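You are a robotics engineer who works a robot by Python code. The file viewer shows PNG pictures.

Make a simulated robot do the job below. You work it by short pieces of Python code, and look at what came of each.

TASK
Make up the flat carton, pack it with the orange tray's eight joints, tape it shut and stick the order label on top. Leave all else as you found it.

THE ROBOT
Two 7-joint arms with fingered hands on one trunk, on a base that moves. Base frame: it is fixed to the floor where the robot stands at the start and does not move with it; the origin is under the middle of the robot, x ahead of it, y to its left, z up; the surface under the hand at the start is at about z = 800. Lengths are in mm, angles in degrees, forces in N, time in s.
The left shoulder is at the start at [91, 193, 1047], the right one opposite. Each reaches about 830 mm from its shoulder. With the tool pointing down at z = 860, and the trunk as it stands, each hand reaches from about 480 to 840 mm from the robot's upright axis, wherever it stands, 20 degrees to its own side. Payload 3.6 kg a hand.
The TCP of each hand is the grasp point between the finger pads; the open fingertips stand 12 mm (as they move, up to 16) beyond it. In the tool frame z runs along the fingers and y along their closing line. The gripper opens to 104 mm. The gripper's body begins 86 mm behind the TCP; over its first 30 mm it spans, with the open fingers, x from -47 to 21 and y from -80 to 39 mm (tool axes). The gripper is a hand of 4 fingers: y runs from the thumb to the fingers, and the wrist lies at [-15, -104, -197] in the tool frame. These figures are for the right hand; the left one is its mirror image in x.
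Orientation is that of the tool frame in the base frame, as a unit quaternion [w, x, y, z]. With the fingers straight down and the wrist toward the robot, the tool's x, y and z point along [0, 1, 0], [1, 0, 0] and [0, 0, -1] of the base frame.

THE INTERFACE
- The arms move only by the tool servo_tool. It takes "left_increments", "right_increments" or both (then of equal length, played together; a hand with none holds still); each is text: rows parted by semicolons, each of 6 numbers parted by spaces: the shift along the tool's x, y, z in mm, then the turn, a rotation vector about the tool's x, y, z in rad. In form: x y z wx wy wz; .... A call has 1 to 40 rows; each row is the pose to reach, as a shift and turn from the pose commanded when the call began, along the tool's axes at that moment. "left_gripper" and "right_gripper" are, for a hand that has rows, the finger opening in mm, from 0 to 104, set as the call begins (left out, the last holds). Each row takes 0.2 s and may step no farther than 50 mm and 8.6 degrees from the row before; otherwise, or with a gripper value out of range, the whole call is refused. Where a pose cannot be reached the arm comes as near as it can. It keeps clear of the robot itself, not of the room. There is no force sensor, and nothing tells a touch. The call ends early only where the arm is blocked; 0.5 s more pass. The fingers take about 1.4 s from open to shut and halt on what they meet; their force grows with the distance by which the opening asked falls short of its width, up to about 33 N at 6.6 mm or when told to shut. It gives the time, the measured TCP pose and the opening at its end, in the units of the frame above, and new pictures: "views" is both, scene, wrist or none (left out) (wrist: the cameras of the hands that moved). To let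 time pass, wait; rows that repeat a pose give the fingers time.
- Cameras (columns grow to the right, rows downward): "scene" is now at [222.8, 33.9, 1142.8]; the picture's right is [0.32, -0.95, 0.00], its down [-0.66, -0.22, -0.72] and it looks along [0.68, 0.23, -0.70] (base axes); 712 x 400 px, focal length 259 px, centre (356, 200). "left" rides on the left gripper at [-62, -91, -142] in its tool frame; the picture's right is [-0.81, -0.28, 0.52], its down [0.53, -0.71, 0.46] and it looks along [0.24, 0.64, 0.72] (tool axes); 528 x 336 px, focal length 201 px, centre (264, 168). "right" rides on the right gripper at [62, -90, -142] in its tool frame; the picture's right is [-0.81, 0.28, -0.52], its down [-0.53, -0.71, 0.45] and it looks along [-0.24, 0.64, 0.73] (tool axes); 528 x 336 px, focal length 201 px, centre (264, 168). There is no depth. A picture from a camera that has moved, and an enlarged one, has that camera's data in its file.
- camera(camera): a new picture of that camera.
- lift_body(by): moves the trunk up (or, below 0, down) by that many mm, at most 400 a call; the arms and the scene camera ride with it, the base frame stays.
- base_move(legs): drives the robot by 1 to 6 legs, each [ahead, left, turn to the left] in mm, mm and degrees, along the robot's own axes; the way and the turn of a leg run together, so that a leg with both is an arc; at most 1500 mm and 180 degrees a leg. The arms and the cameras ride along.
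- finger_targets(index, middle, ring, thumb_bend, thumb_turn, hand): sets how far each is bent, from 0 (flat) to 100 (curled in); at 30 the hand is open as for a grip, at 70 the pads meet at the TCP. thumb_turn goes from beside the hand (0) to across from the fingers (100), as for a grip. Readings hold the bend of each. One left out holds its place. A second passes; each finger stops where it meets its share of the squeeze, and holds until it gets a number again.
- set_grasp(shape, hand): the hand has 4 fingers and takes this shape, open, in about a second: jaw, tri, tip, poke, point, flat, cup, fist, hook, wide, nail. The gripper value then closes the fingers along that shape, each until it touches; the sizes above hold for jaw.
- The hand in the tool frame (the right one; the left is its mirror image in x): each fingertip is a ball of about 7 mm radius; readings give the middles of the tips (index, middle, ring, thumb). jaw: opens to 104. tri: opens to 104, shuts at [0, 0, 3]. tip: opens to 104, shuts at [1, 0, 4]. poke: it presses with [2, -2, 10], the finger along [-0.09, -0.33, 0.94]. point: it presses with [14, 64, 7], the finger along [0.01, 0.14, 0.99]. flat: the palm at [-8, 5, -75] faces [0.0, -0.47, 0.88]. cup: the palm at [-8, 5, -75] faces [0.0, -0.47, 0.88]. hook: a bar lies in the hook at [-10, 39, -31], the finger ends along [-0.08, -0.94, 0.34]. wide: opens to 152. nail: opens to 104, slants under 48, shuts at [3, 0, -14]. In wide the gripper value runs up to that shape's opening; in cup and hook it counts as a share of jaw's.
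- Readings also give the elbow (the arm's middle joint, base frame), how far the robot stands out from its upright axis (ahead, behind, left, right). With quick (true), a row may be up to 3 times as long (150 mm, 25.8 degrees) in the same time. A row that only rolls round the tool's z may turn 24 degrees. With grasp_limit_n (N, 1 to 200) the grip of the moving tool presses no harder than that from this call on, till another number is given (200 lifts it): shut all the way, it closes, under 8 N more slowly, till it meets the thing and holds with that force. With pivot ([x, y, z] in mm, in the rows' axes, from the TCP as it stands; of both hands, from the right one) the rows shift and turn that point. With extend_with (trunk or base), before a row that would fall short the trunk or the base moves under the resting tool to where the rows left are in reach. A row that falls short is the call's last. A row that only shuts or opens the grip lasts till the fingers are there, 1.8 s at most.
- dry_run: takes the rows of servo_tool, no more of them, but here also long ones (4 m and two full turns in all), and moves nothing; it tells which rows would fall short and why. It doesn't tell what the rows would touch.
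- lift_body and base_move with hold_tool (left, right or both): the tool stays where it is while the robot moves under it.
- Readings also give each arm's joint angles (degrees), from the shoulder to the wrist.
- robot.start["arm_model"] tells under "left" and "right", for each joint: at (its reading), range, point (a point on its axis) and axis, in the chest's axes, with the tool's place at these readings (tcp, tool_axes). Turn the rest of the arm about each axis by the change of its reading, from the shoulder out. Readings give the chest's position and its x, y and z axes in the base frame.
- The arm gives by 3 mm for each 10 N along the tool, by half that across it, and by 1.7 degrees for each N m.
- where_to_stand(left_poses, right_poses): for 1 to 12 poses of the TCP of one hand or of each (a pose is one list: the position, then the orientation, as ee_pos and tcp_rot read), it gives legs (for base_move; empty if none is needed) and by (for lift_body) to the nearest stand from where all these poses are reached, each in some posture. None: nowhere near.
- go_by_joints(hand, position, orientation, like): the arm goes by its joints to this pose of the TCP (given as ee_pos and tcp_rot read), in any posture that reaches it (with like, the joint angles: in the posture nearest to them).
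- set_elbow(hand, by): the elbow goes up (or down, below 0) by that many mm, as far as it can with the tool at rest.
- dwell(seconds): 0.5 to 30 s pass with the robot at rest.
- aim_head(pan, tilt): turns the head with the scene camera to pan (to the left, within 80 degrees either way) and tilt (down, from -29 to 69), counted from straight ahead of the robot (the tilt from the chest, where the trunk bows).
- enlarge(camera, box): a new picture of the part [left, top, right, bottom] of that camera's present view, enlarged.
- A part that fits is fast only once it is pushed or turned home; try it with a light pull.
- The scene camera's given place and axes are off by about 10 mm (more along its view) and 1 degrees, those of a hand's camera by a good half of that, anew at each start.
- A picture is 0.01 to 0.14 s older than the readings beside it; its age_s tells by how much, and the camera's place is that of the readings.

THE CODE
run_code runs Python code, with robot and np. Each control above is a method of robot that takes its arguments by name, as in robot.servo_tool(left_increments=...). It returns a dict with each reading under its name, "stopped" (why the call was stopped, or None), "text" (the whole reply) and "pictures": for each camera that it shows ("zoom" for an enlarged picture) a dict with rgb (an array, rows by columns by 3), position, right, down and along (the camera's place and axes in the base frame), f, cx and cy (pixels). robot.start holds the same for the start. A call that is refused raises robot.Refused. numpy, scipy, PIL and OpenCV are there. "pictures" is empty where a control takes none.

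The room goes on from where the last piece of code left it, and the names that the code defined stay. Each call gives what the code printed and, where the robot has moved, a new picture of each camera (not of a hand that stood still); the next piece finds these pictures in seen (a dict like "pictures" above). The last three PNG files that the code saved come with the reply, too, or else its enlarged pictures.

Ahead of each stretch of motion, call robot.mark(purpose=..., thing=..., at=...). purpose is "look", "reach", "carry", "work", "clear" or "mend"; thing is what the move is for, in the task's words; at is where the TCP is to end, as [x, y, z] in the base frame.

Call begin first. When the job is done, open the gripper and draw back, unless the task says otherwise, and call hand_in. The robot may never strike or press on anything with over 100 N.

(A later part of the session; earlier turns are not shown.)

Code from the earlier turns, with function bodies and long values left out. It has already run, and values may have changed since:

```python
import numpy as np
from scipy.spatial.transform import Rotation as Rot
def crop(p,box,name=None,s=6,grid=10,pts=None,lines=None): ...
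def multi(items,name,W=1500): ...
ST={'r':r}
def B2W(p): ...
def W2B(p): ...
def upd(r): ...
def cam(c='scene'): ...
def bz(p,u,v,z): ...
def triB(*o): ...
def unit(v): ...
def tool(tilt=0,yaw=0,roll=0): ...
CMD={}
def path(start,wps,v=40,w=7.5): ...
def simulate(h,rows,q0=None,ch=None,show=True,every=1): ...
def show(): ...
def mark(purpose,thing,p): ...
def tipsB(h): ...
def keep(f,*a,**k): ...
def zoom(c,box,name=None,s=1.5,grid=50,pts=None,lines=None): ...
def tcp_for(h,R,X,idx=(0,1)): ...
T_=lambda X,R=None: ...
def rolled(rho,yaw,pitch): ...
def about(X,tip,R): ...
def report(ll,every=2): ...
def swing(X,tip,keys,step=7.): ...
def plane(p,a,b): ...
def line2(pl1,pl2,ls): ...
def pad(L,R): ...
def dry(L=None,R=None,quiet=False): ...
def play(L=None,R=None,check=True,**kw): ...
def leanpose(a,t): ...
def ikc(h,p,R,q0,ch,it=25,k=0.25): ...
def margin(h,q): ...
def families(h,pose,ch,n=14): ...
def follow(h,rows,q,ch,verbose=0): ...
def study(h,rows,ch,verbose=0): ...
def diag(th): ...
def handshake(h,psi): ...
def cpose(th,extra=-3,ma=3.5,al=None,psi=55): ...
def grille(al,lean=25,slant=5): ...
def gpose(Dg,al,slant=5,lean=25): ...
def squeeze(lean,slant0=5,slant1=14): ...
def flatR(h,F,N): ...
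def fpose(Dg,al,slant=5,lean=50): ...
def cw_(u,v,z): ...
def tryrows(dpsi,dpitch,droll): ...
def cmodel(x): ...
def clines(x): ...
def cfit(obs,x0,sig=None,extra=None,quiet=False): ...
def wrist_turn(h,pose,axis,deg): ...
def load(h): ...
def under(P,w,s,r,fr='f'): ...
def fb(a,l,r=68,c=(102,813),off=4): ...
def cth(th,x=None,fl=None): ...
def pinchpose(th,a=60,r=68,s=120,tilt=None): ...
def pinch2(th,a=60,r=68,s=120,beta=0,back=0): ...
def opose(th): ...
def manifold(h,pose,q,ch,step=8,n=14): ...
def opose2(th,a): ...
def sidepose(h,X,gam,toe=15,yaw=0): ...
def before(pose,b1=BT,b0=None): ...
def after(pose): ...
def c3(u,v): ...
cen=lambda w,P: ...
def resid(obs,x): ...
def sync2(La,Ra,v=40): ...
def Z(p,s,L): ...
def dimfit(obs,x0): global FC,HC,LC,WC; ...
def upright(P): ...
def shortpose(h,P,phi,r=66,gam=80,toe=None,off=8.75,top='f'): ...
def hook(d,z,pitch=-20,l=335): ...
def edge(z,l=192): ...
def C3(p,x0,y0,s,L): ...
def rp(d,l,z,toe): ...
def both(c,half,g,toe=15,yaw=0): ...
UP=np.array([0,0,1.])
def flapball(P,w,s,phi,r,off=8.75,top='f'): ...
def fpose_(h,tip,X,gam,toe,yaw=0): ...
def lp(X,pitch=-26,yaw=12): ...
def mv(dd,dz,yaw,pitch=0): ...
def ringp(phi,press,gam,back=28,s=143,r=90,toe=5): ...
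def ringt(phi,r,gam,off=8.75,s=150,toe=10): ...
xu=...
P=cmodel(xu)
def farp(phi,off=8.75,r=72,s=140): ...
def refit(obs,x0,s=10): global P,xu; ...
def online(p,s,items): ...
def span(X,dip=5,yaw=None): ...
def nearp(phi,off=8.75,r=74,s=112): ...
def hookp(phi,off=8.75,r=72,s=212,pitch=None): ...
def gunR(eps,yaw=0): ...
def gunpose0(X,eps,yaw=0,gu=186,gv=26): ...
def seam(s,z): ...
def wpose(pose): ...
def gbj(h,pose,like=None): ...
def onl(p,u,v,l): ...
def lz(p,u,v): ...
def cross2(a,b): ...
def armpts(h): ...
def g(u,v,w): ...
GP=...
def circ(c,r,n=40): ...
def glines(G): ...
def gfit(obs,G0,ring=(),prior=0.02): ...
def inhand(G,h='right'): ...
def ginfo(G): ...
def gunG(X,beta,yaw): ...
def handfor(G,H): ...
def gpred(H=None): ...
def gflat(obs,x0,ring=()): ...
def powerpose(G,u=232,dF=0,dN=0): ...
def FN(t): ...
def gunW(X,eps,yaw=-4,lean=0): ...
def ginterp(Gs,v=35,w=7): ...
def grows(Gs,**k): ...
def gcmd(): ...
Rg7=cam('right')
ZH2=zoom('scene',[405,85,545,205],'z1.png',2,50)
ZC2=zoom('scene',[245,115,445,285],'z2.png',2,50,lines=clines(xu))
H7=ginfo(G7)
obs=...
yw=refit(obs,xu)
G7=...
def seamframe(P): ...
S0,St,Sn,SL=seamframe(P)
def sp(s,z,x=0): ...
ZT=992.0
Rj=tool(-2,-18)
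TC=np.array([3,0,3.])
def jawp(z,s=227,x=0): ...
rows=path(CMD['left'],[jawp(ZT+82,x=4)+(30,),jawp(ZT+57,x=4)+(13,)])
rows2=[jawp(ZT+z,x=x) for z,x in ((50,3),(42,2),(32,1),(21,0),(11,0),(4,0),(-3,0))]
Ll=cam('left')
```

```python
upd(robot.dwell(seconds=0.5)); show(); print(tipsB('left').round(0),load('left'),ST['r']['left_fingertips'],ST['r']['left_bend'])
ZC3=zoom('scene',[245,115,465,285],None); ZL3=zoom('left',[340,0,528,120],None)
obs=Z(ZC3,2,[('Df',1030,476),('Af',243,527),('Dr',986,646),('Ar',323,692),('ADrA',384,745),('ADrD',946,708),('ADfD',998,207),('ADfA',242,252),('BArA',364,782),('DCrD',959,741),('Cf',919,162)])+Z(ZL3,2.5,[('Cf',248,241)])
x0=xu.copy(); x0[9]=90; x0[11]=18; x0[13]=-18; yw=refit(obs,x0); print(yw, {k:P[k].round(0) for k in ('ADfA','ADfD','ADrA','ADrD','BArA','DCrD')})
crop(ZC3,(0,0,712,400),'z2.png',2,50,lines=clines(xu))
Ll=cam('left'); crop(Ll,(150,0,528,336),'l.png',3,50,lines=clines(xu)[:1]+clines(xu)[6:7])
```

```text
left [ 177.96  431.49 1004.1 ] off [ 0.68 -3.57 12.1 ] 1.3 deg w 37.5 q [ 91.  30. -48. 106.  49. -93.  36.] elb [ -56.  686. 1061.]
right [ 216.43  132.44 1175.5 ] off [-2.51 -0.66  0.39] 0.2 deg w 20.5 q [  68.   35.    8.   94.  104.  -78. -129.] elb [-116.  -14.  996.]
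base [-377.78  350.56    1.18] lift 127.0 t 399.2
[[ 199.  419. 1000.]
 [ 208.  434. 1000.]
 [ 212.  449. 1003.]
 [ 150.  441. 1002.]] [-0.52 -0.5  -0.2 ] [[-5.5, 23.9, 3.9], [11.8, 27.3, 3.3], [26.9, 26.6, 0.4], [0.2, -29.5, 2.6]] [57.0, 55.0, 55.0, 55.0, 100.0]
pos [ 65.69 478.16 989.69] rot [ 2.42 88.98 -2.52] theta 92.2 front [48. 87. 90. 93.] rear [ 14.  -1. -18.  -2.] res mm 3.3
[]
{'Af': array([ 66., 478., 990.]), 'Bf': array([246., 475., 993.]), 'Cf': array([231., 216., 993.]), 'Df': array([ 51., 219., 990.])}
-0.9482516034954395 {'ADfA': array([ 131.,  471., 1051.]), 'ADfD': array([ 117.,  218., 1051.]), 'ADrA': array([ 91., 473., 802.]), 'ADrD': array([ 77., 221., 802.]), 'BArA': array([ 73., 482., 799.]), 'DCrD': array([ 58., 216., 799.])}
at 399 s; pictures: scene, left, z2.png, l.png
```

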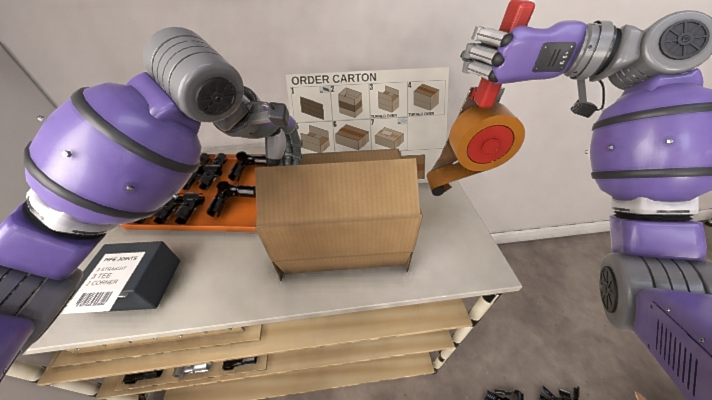

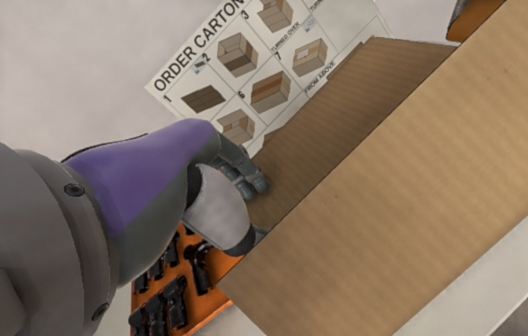

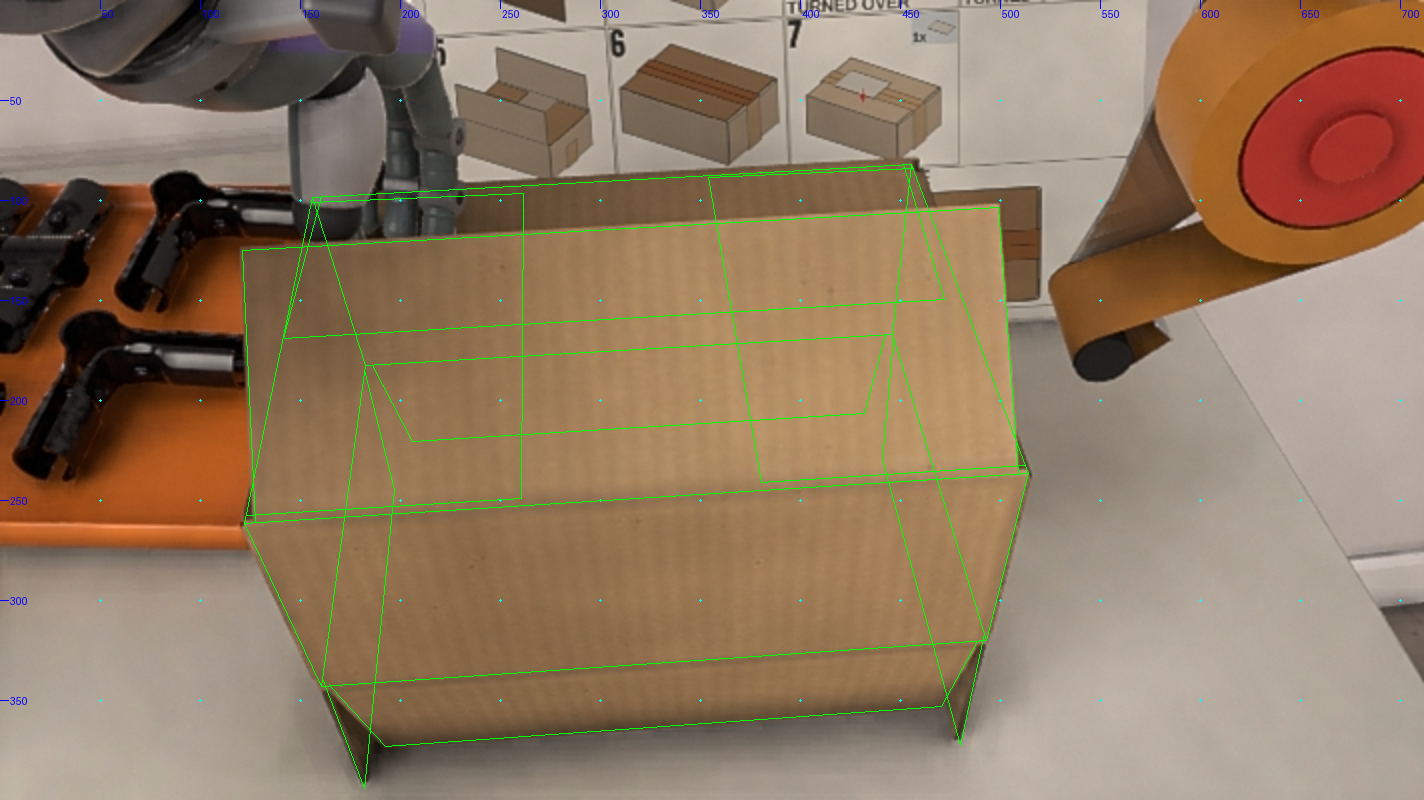

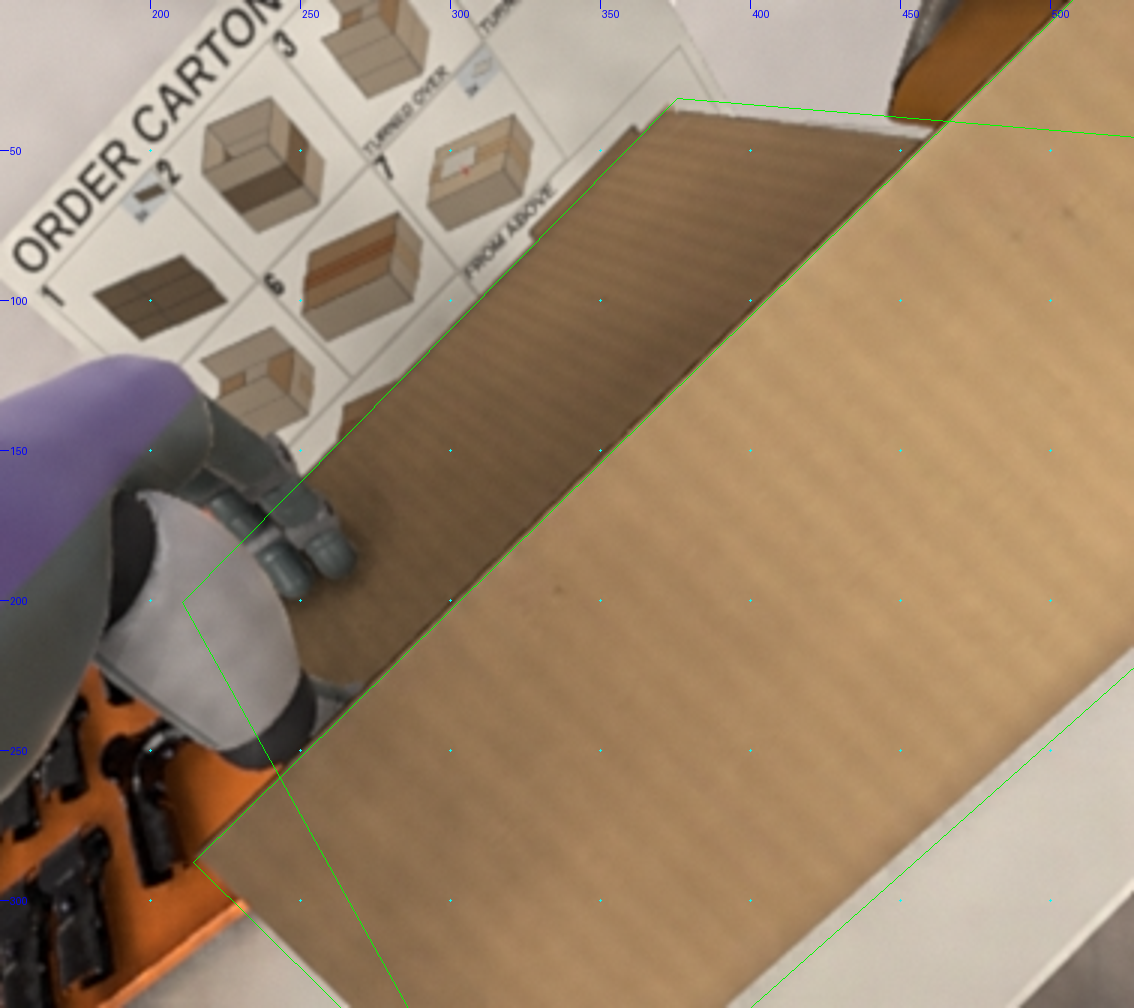

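```python
p,R=CMD['left']
rows=[(p+[dx,0,dz],R) for dx,dz in ((1,12),(4,24),(11,37),(21,50),(26,66),(20,88))]
mark('mend','bottom long flaps',rows[-1][0])
play(rows,None); play([(p+[-8,0,92],R)],None,gl=82,check=False); show(); print(tipsB('left').round(0),ST['r']['left_fingertips'])
ZC3=zoom('scene',[245,115,465,295],'z2.png',2,50,lines=clines(xu)); Ll=cam('left'); crop(Ll,(200,0,528,336),'l.png',3,50,lines=clines(xu)[:1])
```

```text
left [ 169.02  434.76 1083.5 ] off [-0.25 -0.31 -0.5 ] 0.3 deg w 74.4 q [ 102.   28.  -45.  104.   56. -102.   37.] elb [ -35.  679. 1107.]
right [ 218.79  132.97 1174.3 ] off [-0.15 -0.13 -0.81] 0.3 deg w 20.5 q [  69.   35.    8.   94.  104.  -78. -129.] elb [-114.  -15.  991.]
base [-377.78  350.56    1.17] lift 127.0 t 402.2
[[ 211.  415. 1078.]
 [ 215.  432. 1078.]
 [ 221.  446. 1081.]
 [ 126.  449. 1082.]] [[-5.9, 45.9, 3.8], [11.7, 44.5, 4.4], [26.6, 46.2, 1.3], [0.3, -45.7, 3.2]]
at 402 s; pictures: scene, left, z2.png, l.png
```

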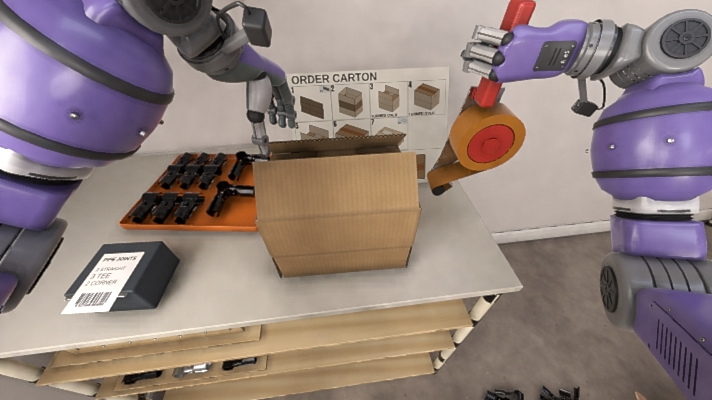

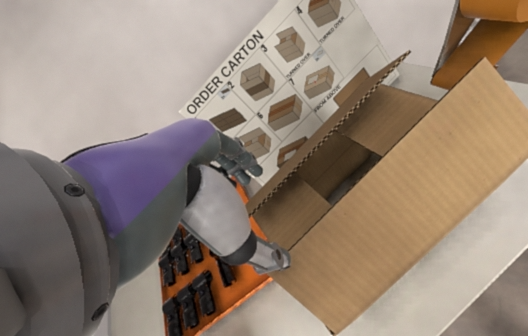

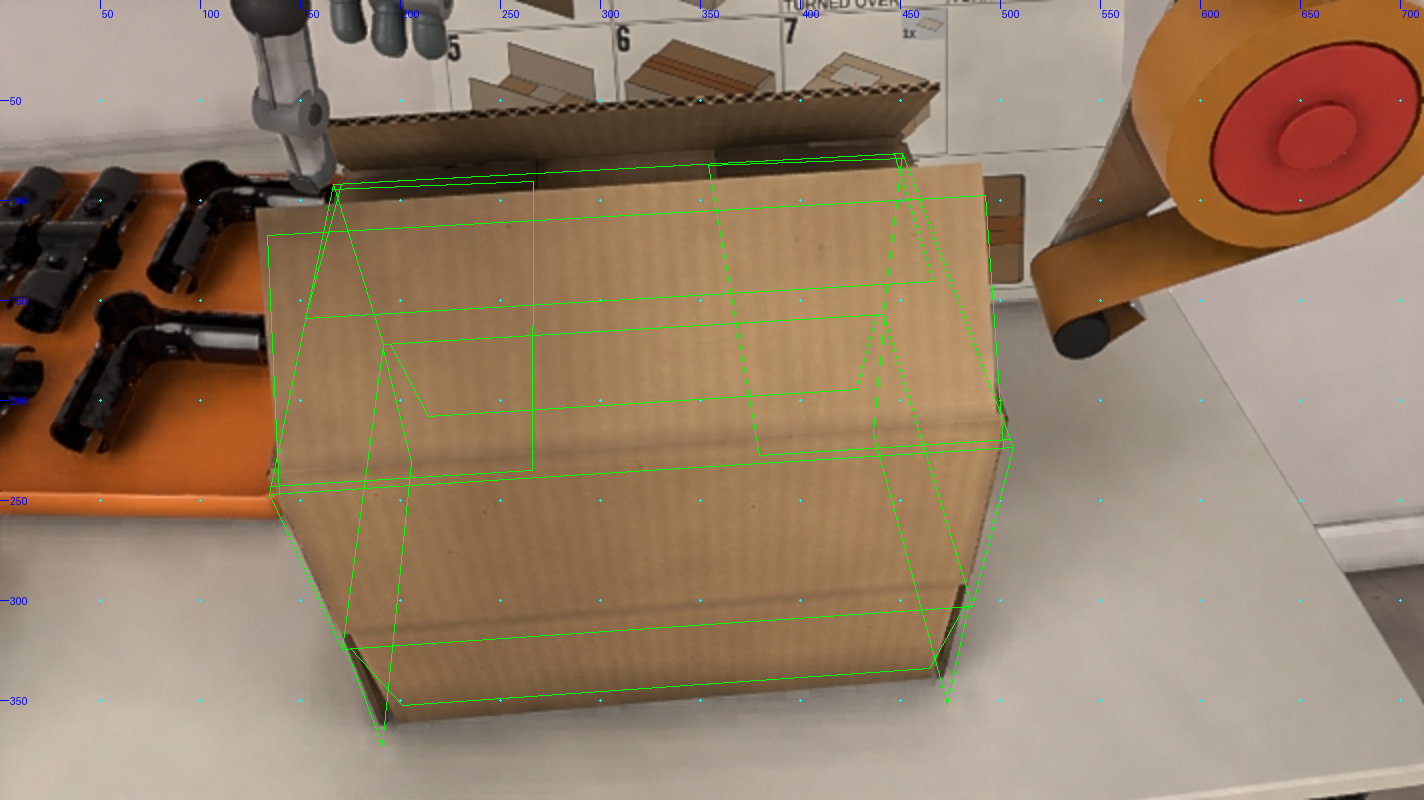

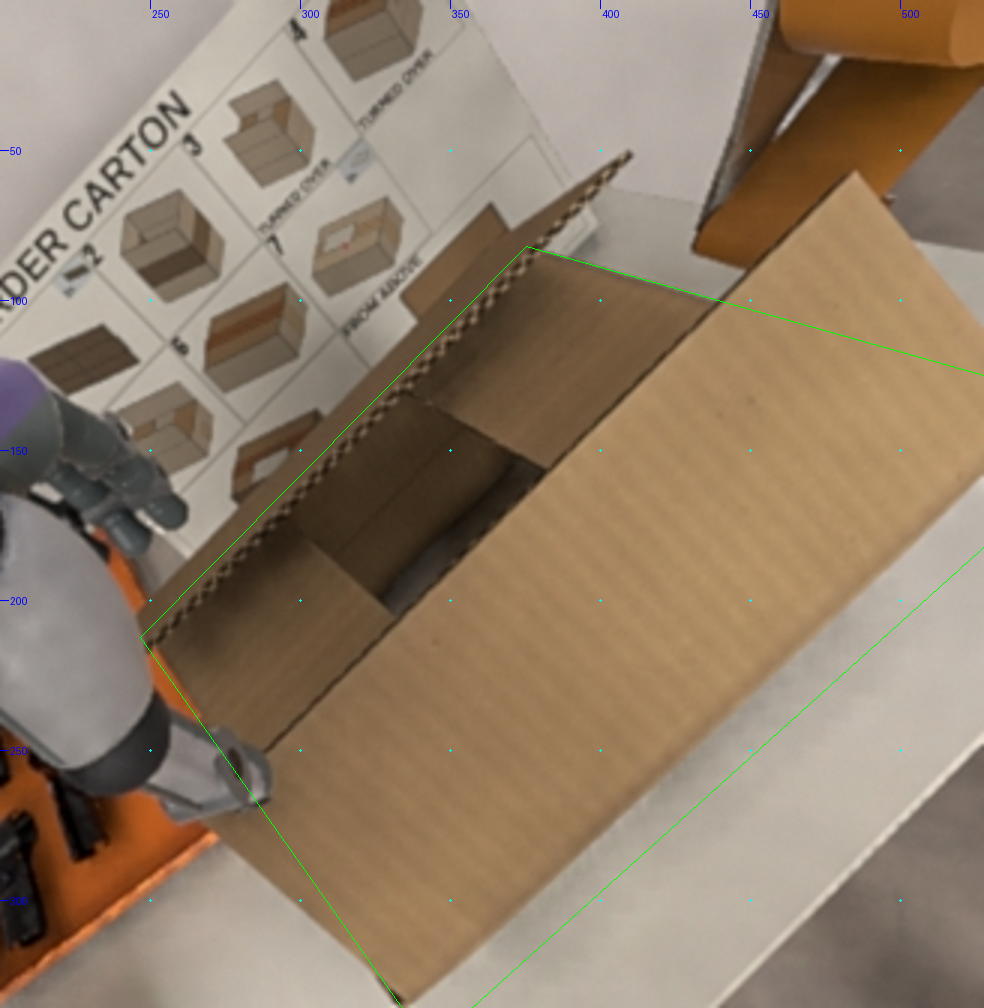

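```python
obs=Z(ZC3,2,[('Df',1008,421),('Af',268,474),('Dr',968,584),('Ar',343,635),('ADrA',394,722),('ADrD',932,677),('ADfD',982,163),('ADfA',257,210),('BArA',382,725),('DCrD',942,678),('CBfC',939,85)])+C3(Ll,200,0,3,[('CBfC',631,153),('CBfB',147,646),('ADfD',856,171),('Af',400,1004)])
x0=xu.copy(); x0[9]=48; x0[11]=5; x0[13]=-8; yw=refit(obs,x0); print(yw, {k:P[k].round(0) for k in ('ADfA','ADfD','CBfB','CBfC')})
S0,St,Sn,SL=seamframe(P); print(S0,St,sp(224,0))
lt=np.array(ST['r']['left_fingertips']); TC=(lt[:3].mean(0)+lt[3])/2
Rj=tool(-2.5,-14)
rows=[jawp(ZT+z,s=226) for z in (76,60,48,37,26,16,7,-1)]
print([(rows[-1][0]+Rj@t-sp(0,0))@Sn for t in lt])
mark('work','bottom long flaps',rows[-1][0])
play(rows,None); upd(robot.dwell(seconds=0.6)); show(); print(tipsB('left').round(0),load('left'),ST['r']['left_fingertips'])
ZC3=zoom('scene',[245,115,465,295],'z2.png',2,50,lines=clines(xu)[:1]); Ll=cam('left'); crop(Ll,(200,0,528,336),'l.png',3,50,lines=clines(xu)[:1])
```

```text
pos [ 77.3  477.86 990.23] rot [ 1.84 90.13 -1.39] theta 89.0 front [39. 87. 44. 93.] rear [ 4. -2. -8. -3.] res mm 9.0
[('CBfC', [2.0, -5.0]), ('CBfB', [-8.0, 9.0])]
{'Af': array([ 77., 478., 990.]), 'Bf': array([257., 468., 990.]), 'Cf': array([248., 208., 988.]), 'Df': array([ 68., 218., 989.])}
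-3.0760287028407216 {'ADfA': array([ 135.,  472., 1060.]), 'ADfD': array([ 125.,  219., 1058.]), 'CBfB': array([ 194.,  467., 1054.]), 'CBfC': array([ 185.,  214., 1053.])}
[157.84 213.2    0.  ] [0.04 1.   0.  ] [165.88 437.05   0.  ]
[np.float64(42.549530778524044), np.float64(44.79753663777669), np.float64(49.67473911721366), np.float64(-45.673935511171514)]
left [ 165.88  433.73 1005.5 ] off [ 1.06  0.12 11.32] 1.7 deg w 80.0 q [ 94.  32. -52. 110.  49. -94.  44.] elb [ -56.  695. 1070.]
right [ 218.02  132.17 1174.8 ] off [-0.92 -0.94 -0.31] 0.3 deg w 20.5 q [  69.   35.    8.   94.  104.  -78. -129.] elb [-114.  -15.  991.]
base [-377.78  350.56    1.18] lift 127.0 t 404.9
[[ 211.  416. 1001.]
 [ 214.  432. 1001.]
 [ 220.  448. 1004.]
 [ 119.  446. 1003.]] [-0.23 -0.99  0.06] [[-6.4, 48.3, 4.0], [10.0, 46.7, 3.8], [26.8, 49.3, 0.8], [0.1, -48.6, 2.9]]
at 405 s; pictures: scene, left, z2.png, l.png
```

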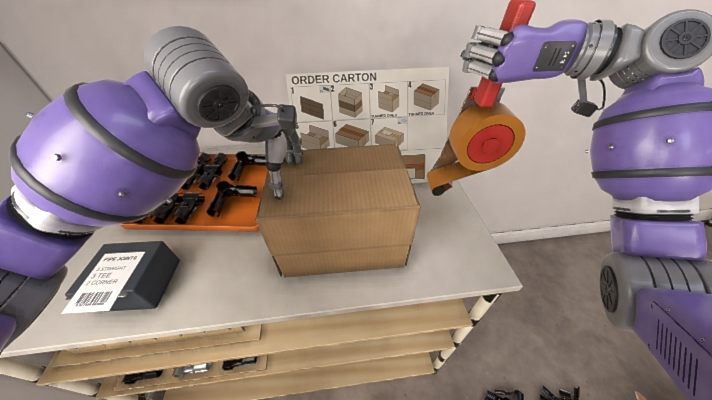

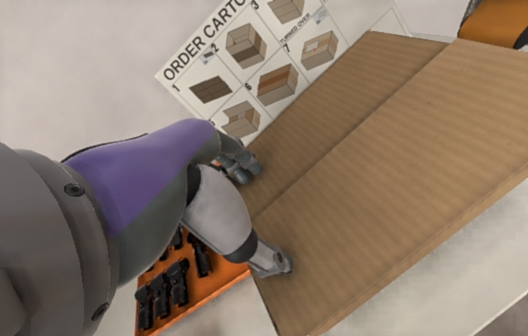

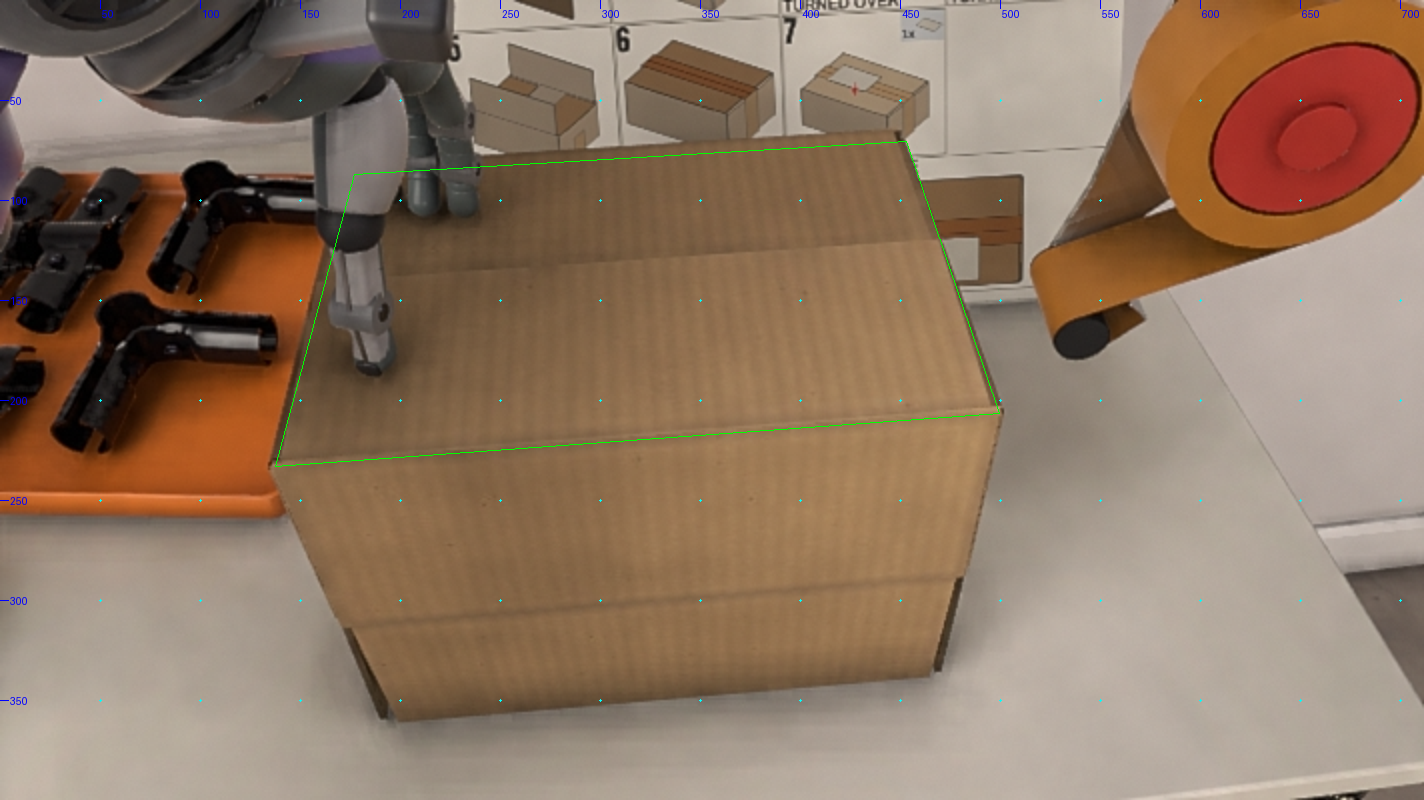

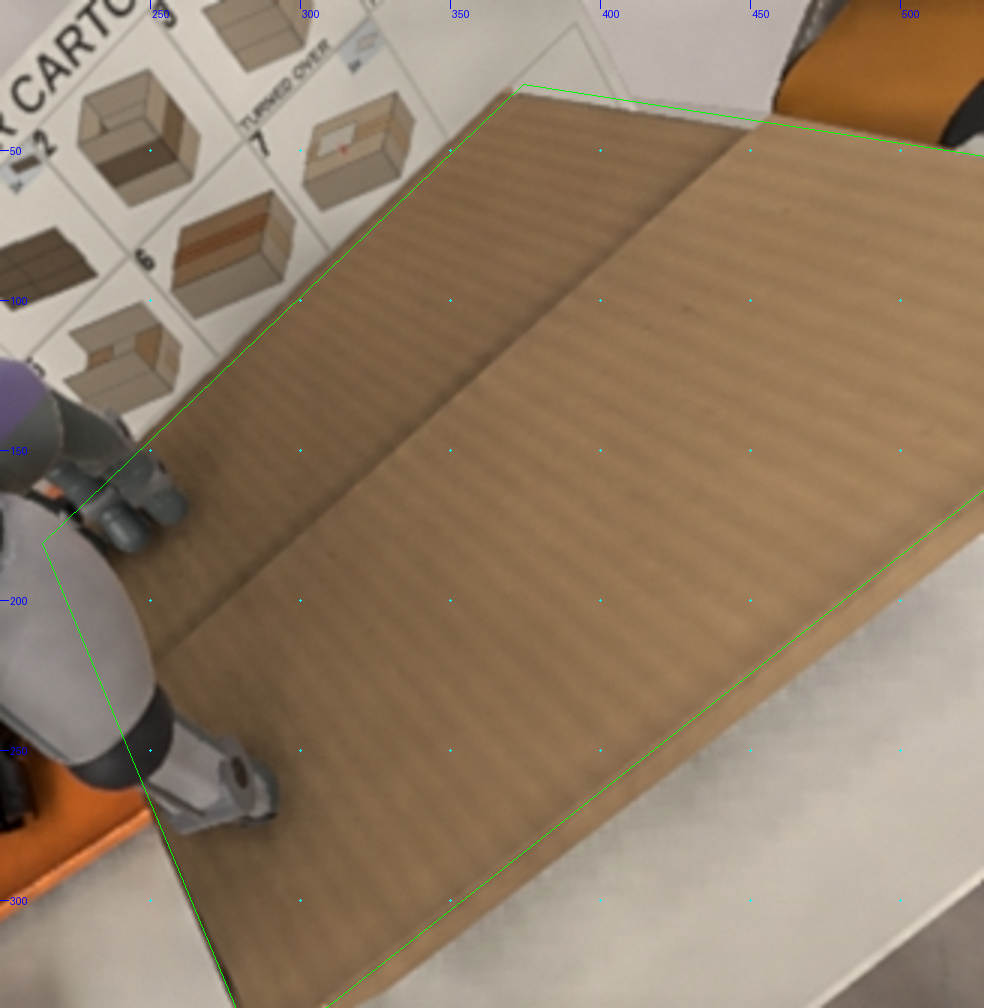

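```python
obs=Z(ZC3,2,[('Df',1003,409),('Af',269,467),('Dr',963,578),('Ar',342,627),('ADrA',398,721),('ADrD',929,675),('ADfD',938,238),('BArA',383,718),('DCrD',939,670),('Cf',901,132)])+C3(Ll,200,0,3,[('Cf',511,87),('ADfD',765,116)])
x0=xu.copy(); x0[7]=87; x0[9]=90; yw=refit(obs,x0); print(yw, {k:P[k].round(0) for k in ('ADfA','ADfD','CBfB','CBfC')})
print(triB((ZC3,469,119),(Ll,200+765/3,116/3)),triB((ZC3,901/2,132/2),(Ll,200+511/3,87/3)),bz(ZC3,385/2,276/2,997),bz(Ll,200+156/3,660/3,997))
S0,St,Sn,SL=seamframe(P); print(S0,St)
ZL3=zoom('left',[428,0,528,64],'z1.png',2,50,lines=glines(gpred())); print(gpred()[0])
```

```text
pos [ 77.46 478.39 991.27] rot [ 1.54 89.57 -1.37] theta 90.0 front [86. 87. 90. 93.] rear [ 2. -2. -8. -2.] res mm 3.3
[]
{'Af': array([ 77., 478., 991.]), 'Bf': array([257., 473., 993.]), 'Cf': array([249., 213., 992.]), 'Df': array([ 69., 219., 991.])}
-1.8664240563339725 {'ADfA': array([167., 472., 998.]), 'ADfD': array([159., 219., 997.]), 'CBfB': array([167., 472., 992.]), 'CBfC': array([159., 219., 991.])}
(array([160.4, 217.9, 996.8]), [1.5, 1.5]) (array([251.3, 210.8, 990.2]), [1.1, 1.1]) [170.58 445.72 997.  ] [169.   448.34 997.  ]
[159.02 215.6    0.  ] [0.03 1.   0.  ]
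[166.86 149.25 948.75]
at 405 s; pictures: z1.png
```

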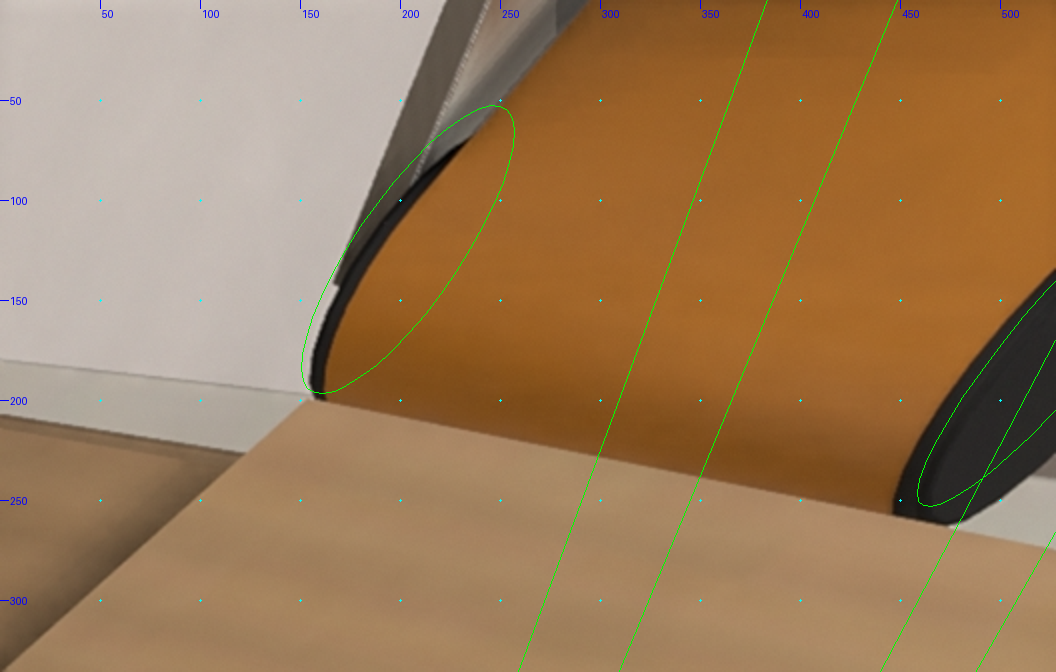

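```python
S0=np.array([160,214,0.]); St=unit([0.04,1,0]); Sn=np.cross(St,UP); SY=-2.3; ZTOP=993.5
p,R=CMD['left']; ax=R[:,0]; Rl=Rot.from_rotvec(-np.sign(ax[1])*np.radians(-1.8)*ax).as_matrix()@R
print('thumb dz',((Rl-R)@lt[3])[2],'finger dz',((Rl-R)@lt[1])[2])
if ((Rl-R)@lt[3])[2]>0: Rl=Rot.from_rotvec(np.sign(ax[1])*np.radians(-1.8)*ax).as_matrix()@R
Gs=[gcmd(),gunW(sp(-27,948),93,SY)+(20,),gunW(sp(-12+7,949),93,SY)+(6,)]
rows=grows(Gs)
mark('work','tape on the bottom seam',rows[-1][0])
play([(p-[0,0,1],Rl),(p-[0,0,2.5],Rl)],rows); show(); print(load('right'),load('left'),gpred()[0],tipsB('left').round(0))
ZH=zoom('scene',[370,120,520,230],'z1.png',2,50,lines=glines(gpred())); ZL3=zoom('left',[360,0,528,110],'z2.png',2,50)
```

```text
thumb dz 1.4390836951488952 finger dz -1.387293018564466
left [ 165.02  432.89 1004.7 ] off [ 0.19 -0.72 13.02] 1.3 deg w 83.9 q [ 93.  32. -52. 111.  48. -94.  45.] elb [ -56.  697. 1070.]
right [ 216.77  183.47 1172.8 ] off [-1.77 -0.8   0.31] 0.7 deg w 20.5 q [  68.   31.    4.   99.  101.  -74. -124.] elb [-107.    2.  981.]
base [-377.78  350.56    1.17] lift 127.0 t 406.7
[-0.4  -0.02  0.06] [-0.13 -0.74  0.15] [158.11 205.46 949.  ] [[ 210.  414. 1001.]
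 [ 216.  433. 1002.]
 [ 219.  447. 1004.]
 [ 118.  444. 1000.]]
at 407 s; pictures: scene, right, left, z1.png, z2.png
```

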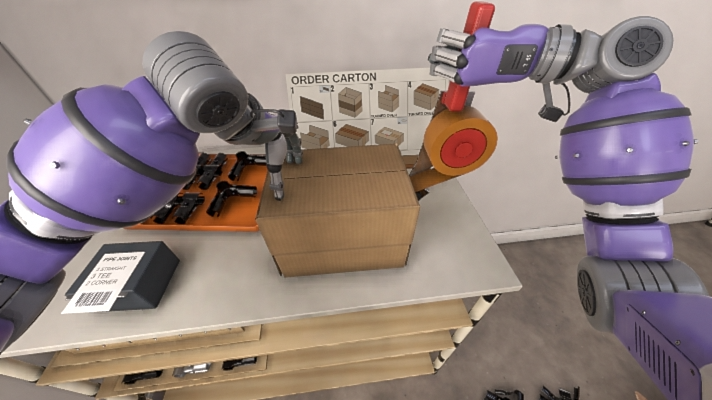

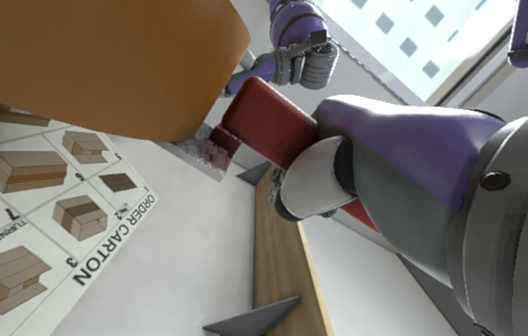

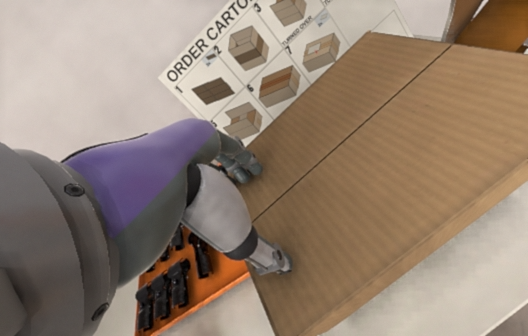

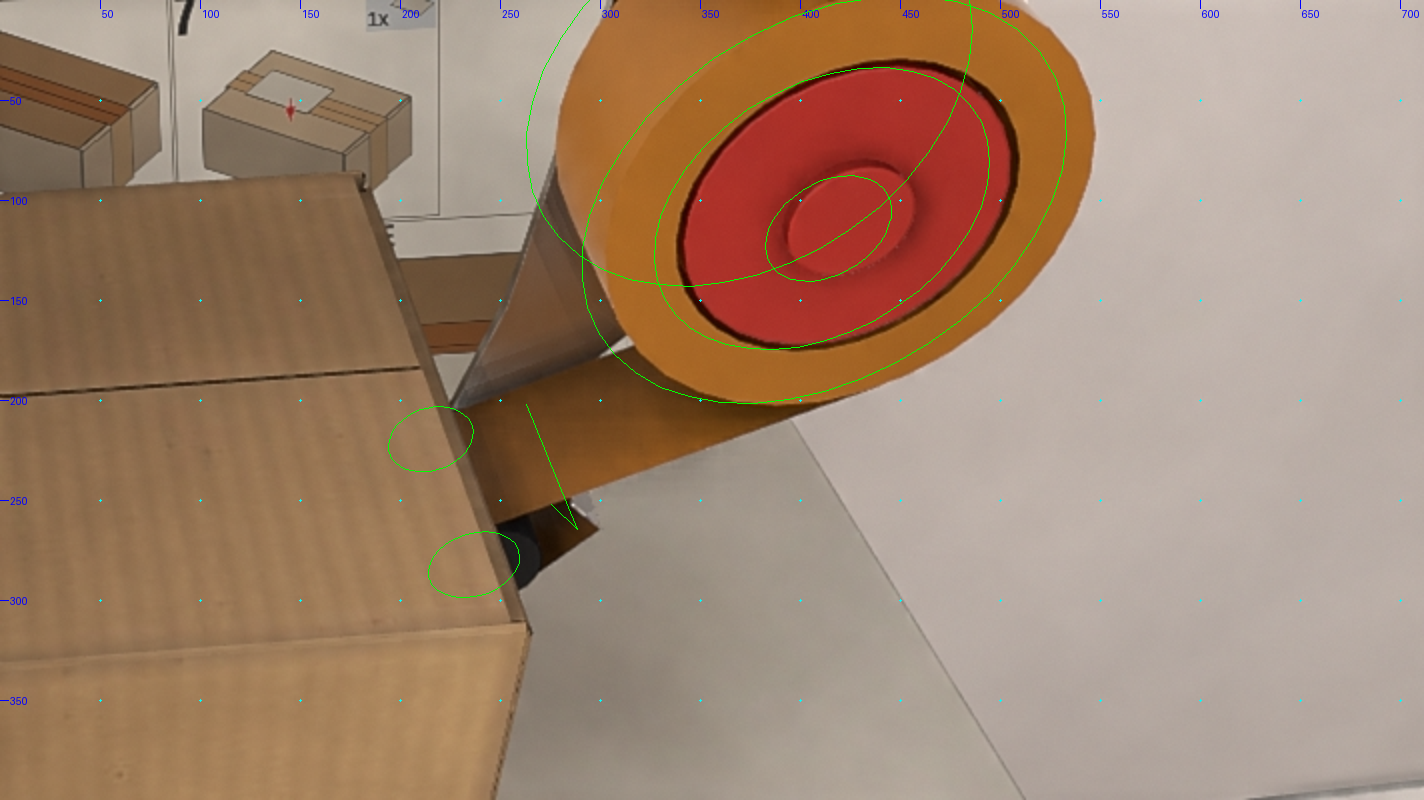

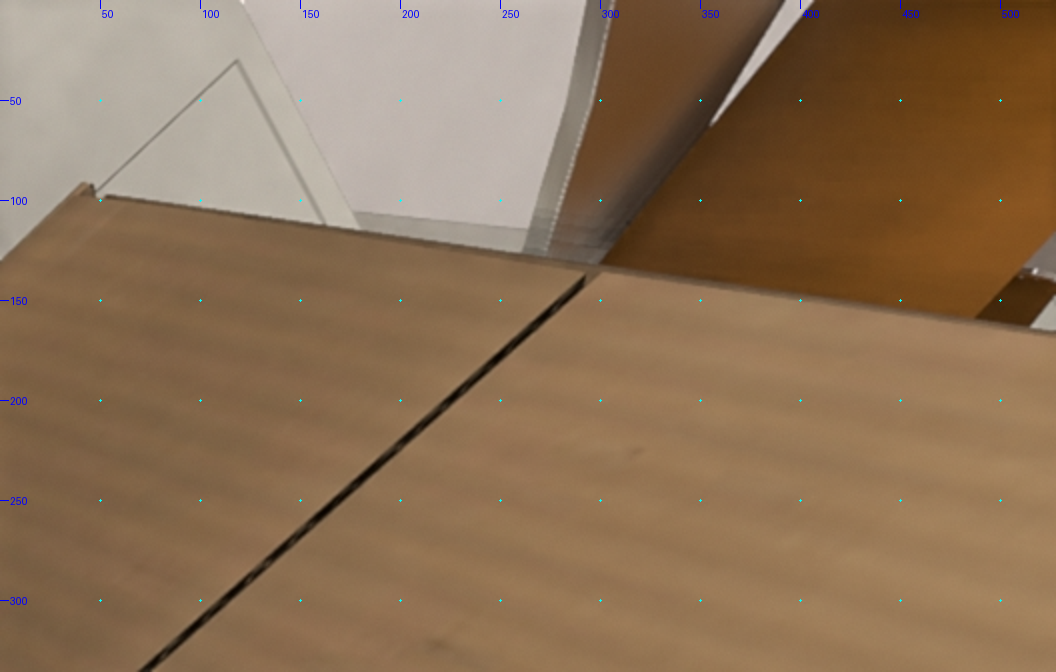

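```python
Gs=[gcmd(),gunW(sp(-12+11,950),93,SY)+(6,),gunW(sp(-12+11,980),93,SY)+(8,)]
rows=grows(Gs)
mark('work','tape on the bottom seam',rows[-1][0])
play(None,rows); show(); print(load('right'),load('left'),gpred()[0],tipsB('left').round(0))
ZH=zoom('scene',[370,120,520,230],'z1.png',2,50,lines=glines(gpred())); ZL3=zoom('left',[400,0,528,80],'z2.png',2,50)
```

```text
left [ 165.67  432.27 1003.4 ] off [ 0.84 -1.34 11.72] 1.1 deg w 80.0 q [ 93.  32. -52. 111.  48. -94.  45.] elb [ -56.  697. 1070.]
right [ 217.03  186.86 1203.8 ] off [-1.66 -1.41  0.31] 0.9 deg w 20.5 q [  74.   32.    3.   98.  100.  -74. -120.] elb [ -91.    0. 1001.]
base [-377.78  350.56    1.17] lift 127.0 t 408.2
[-0.52  0.03  0.15] [-0.13 -0.64  0.15] [158.01 207.85 980.01] [[ 210.  416.  999.]
 [ 215.  433. 1001.]
 [ 220.  447. 1003.]
 [ 118.  444. 1001.]]
at 408 s; pictures: scene, right, left, z1.png, z2.png
```

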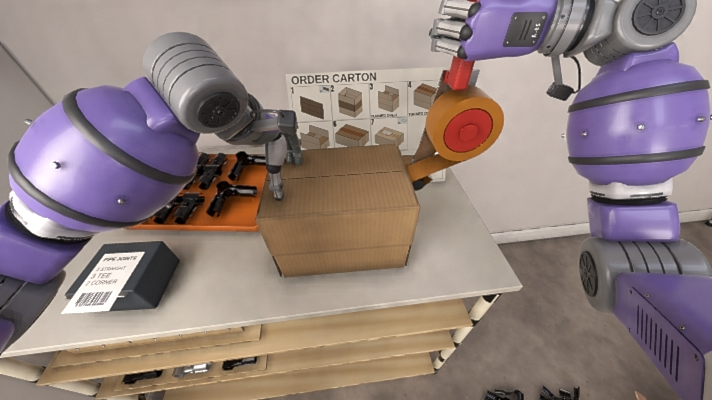

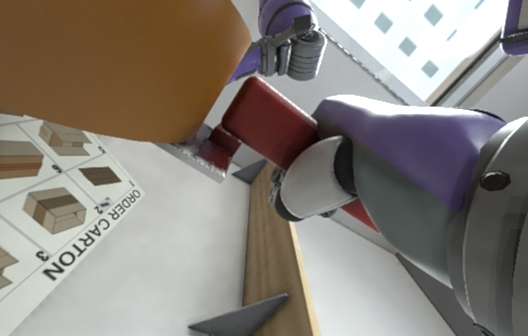

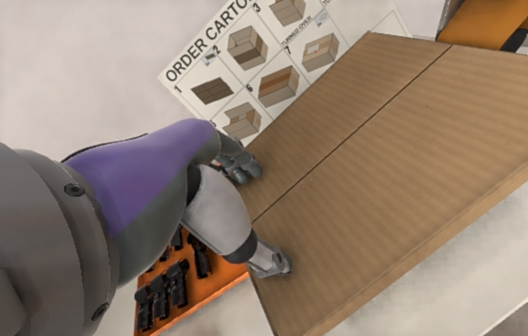

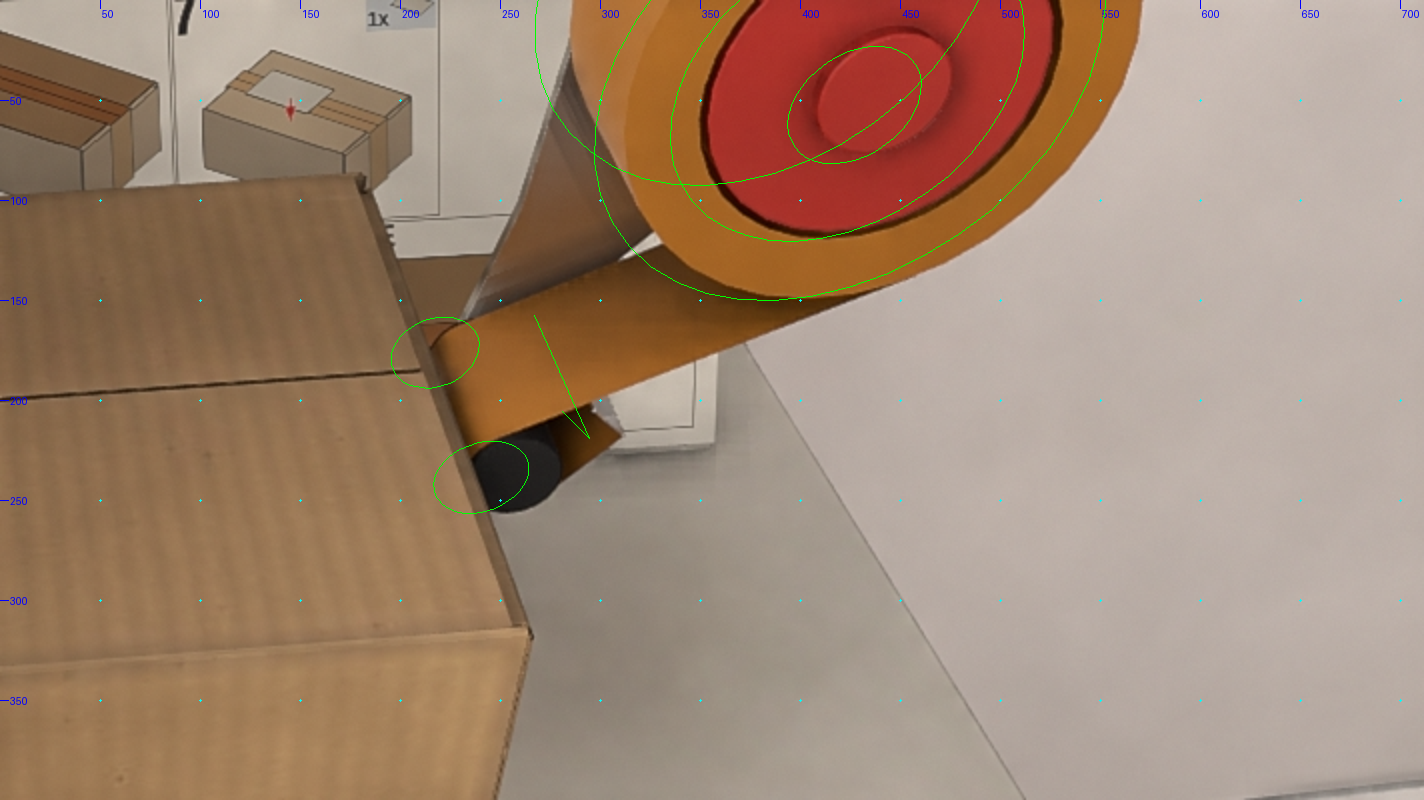

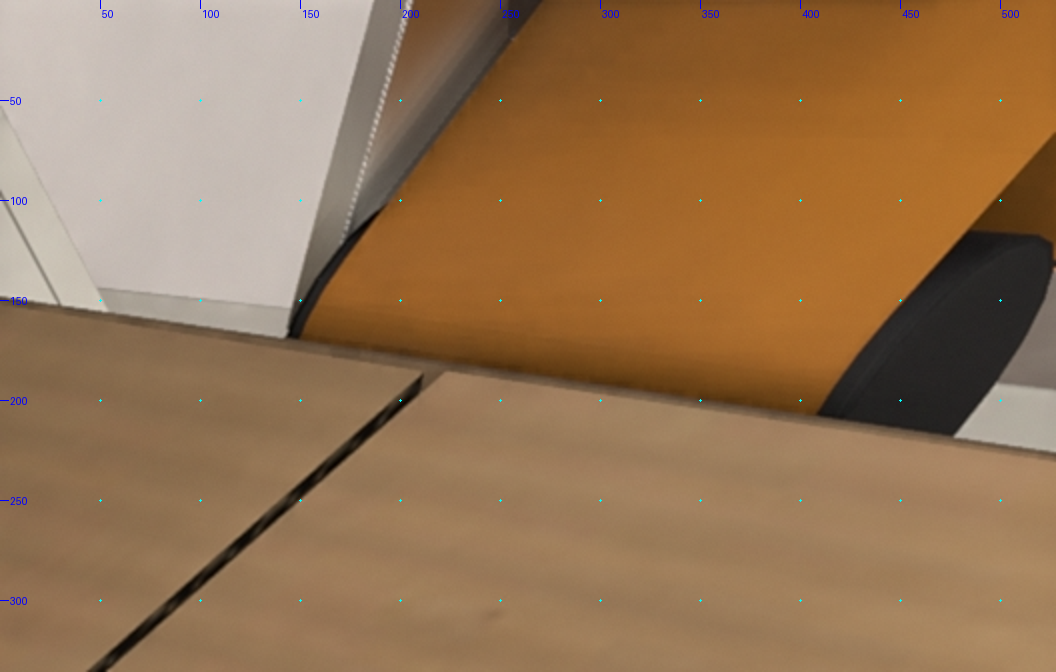

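```python
Gs=[gcmd(),gunW(sp(-12+11,992),93,SY)+(7,),gunW(sp(-12+6,1001),93,SY)+(6,),gunW(sp(-12+3,1020),93,SY)+(8,)]
rows=grows(Gs)
mark('work','tape on the bottom seam',rows[-1][0])
play(None,rows); show(); print(load('right'),load('left'),gpred()[0],tipsB('left').round(0))
ZH=zoom('scene',[370,100,520,210],'z1.png',2,50,lines=glines(gpred())); ZL3=zoom('left',[400,0,528,80],'z2.png',2,50)
```

```text
left [ 165.82  432.44 1003.5 ] off [ 0.99 -1.18 11.82] 1.0 deg w 80.8 q [ 93.  32. -52. 111.  48. -94.  45.] elb [ -56.  697. 1070.]
right [ 217.62  179.32 1243.5 ] off [-0.75 -0.96  0.01] 0.2 deg w 20.5 q [  80.   32.    2.   96.  101.  -75. -116.] elb [ -78.   -4. 1027.]
base [-377.78  350.56    1.17] lift 127.0 t 410.8
[-0.02 -0.05 -0.1 ] [-0.14 -0.54  0.15] [ 159.29  204.09 1019.91] [[ 210.  416.  999.]
 [ 215.  432. 1001.]
 [ 220.  447. 1003.]
 [ 118.  444. 1001.]]
at 411 s; pictures: scene, right, z1.png, z2.png
```

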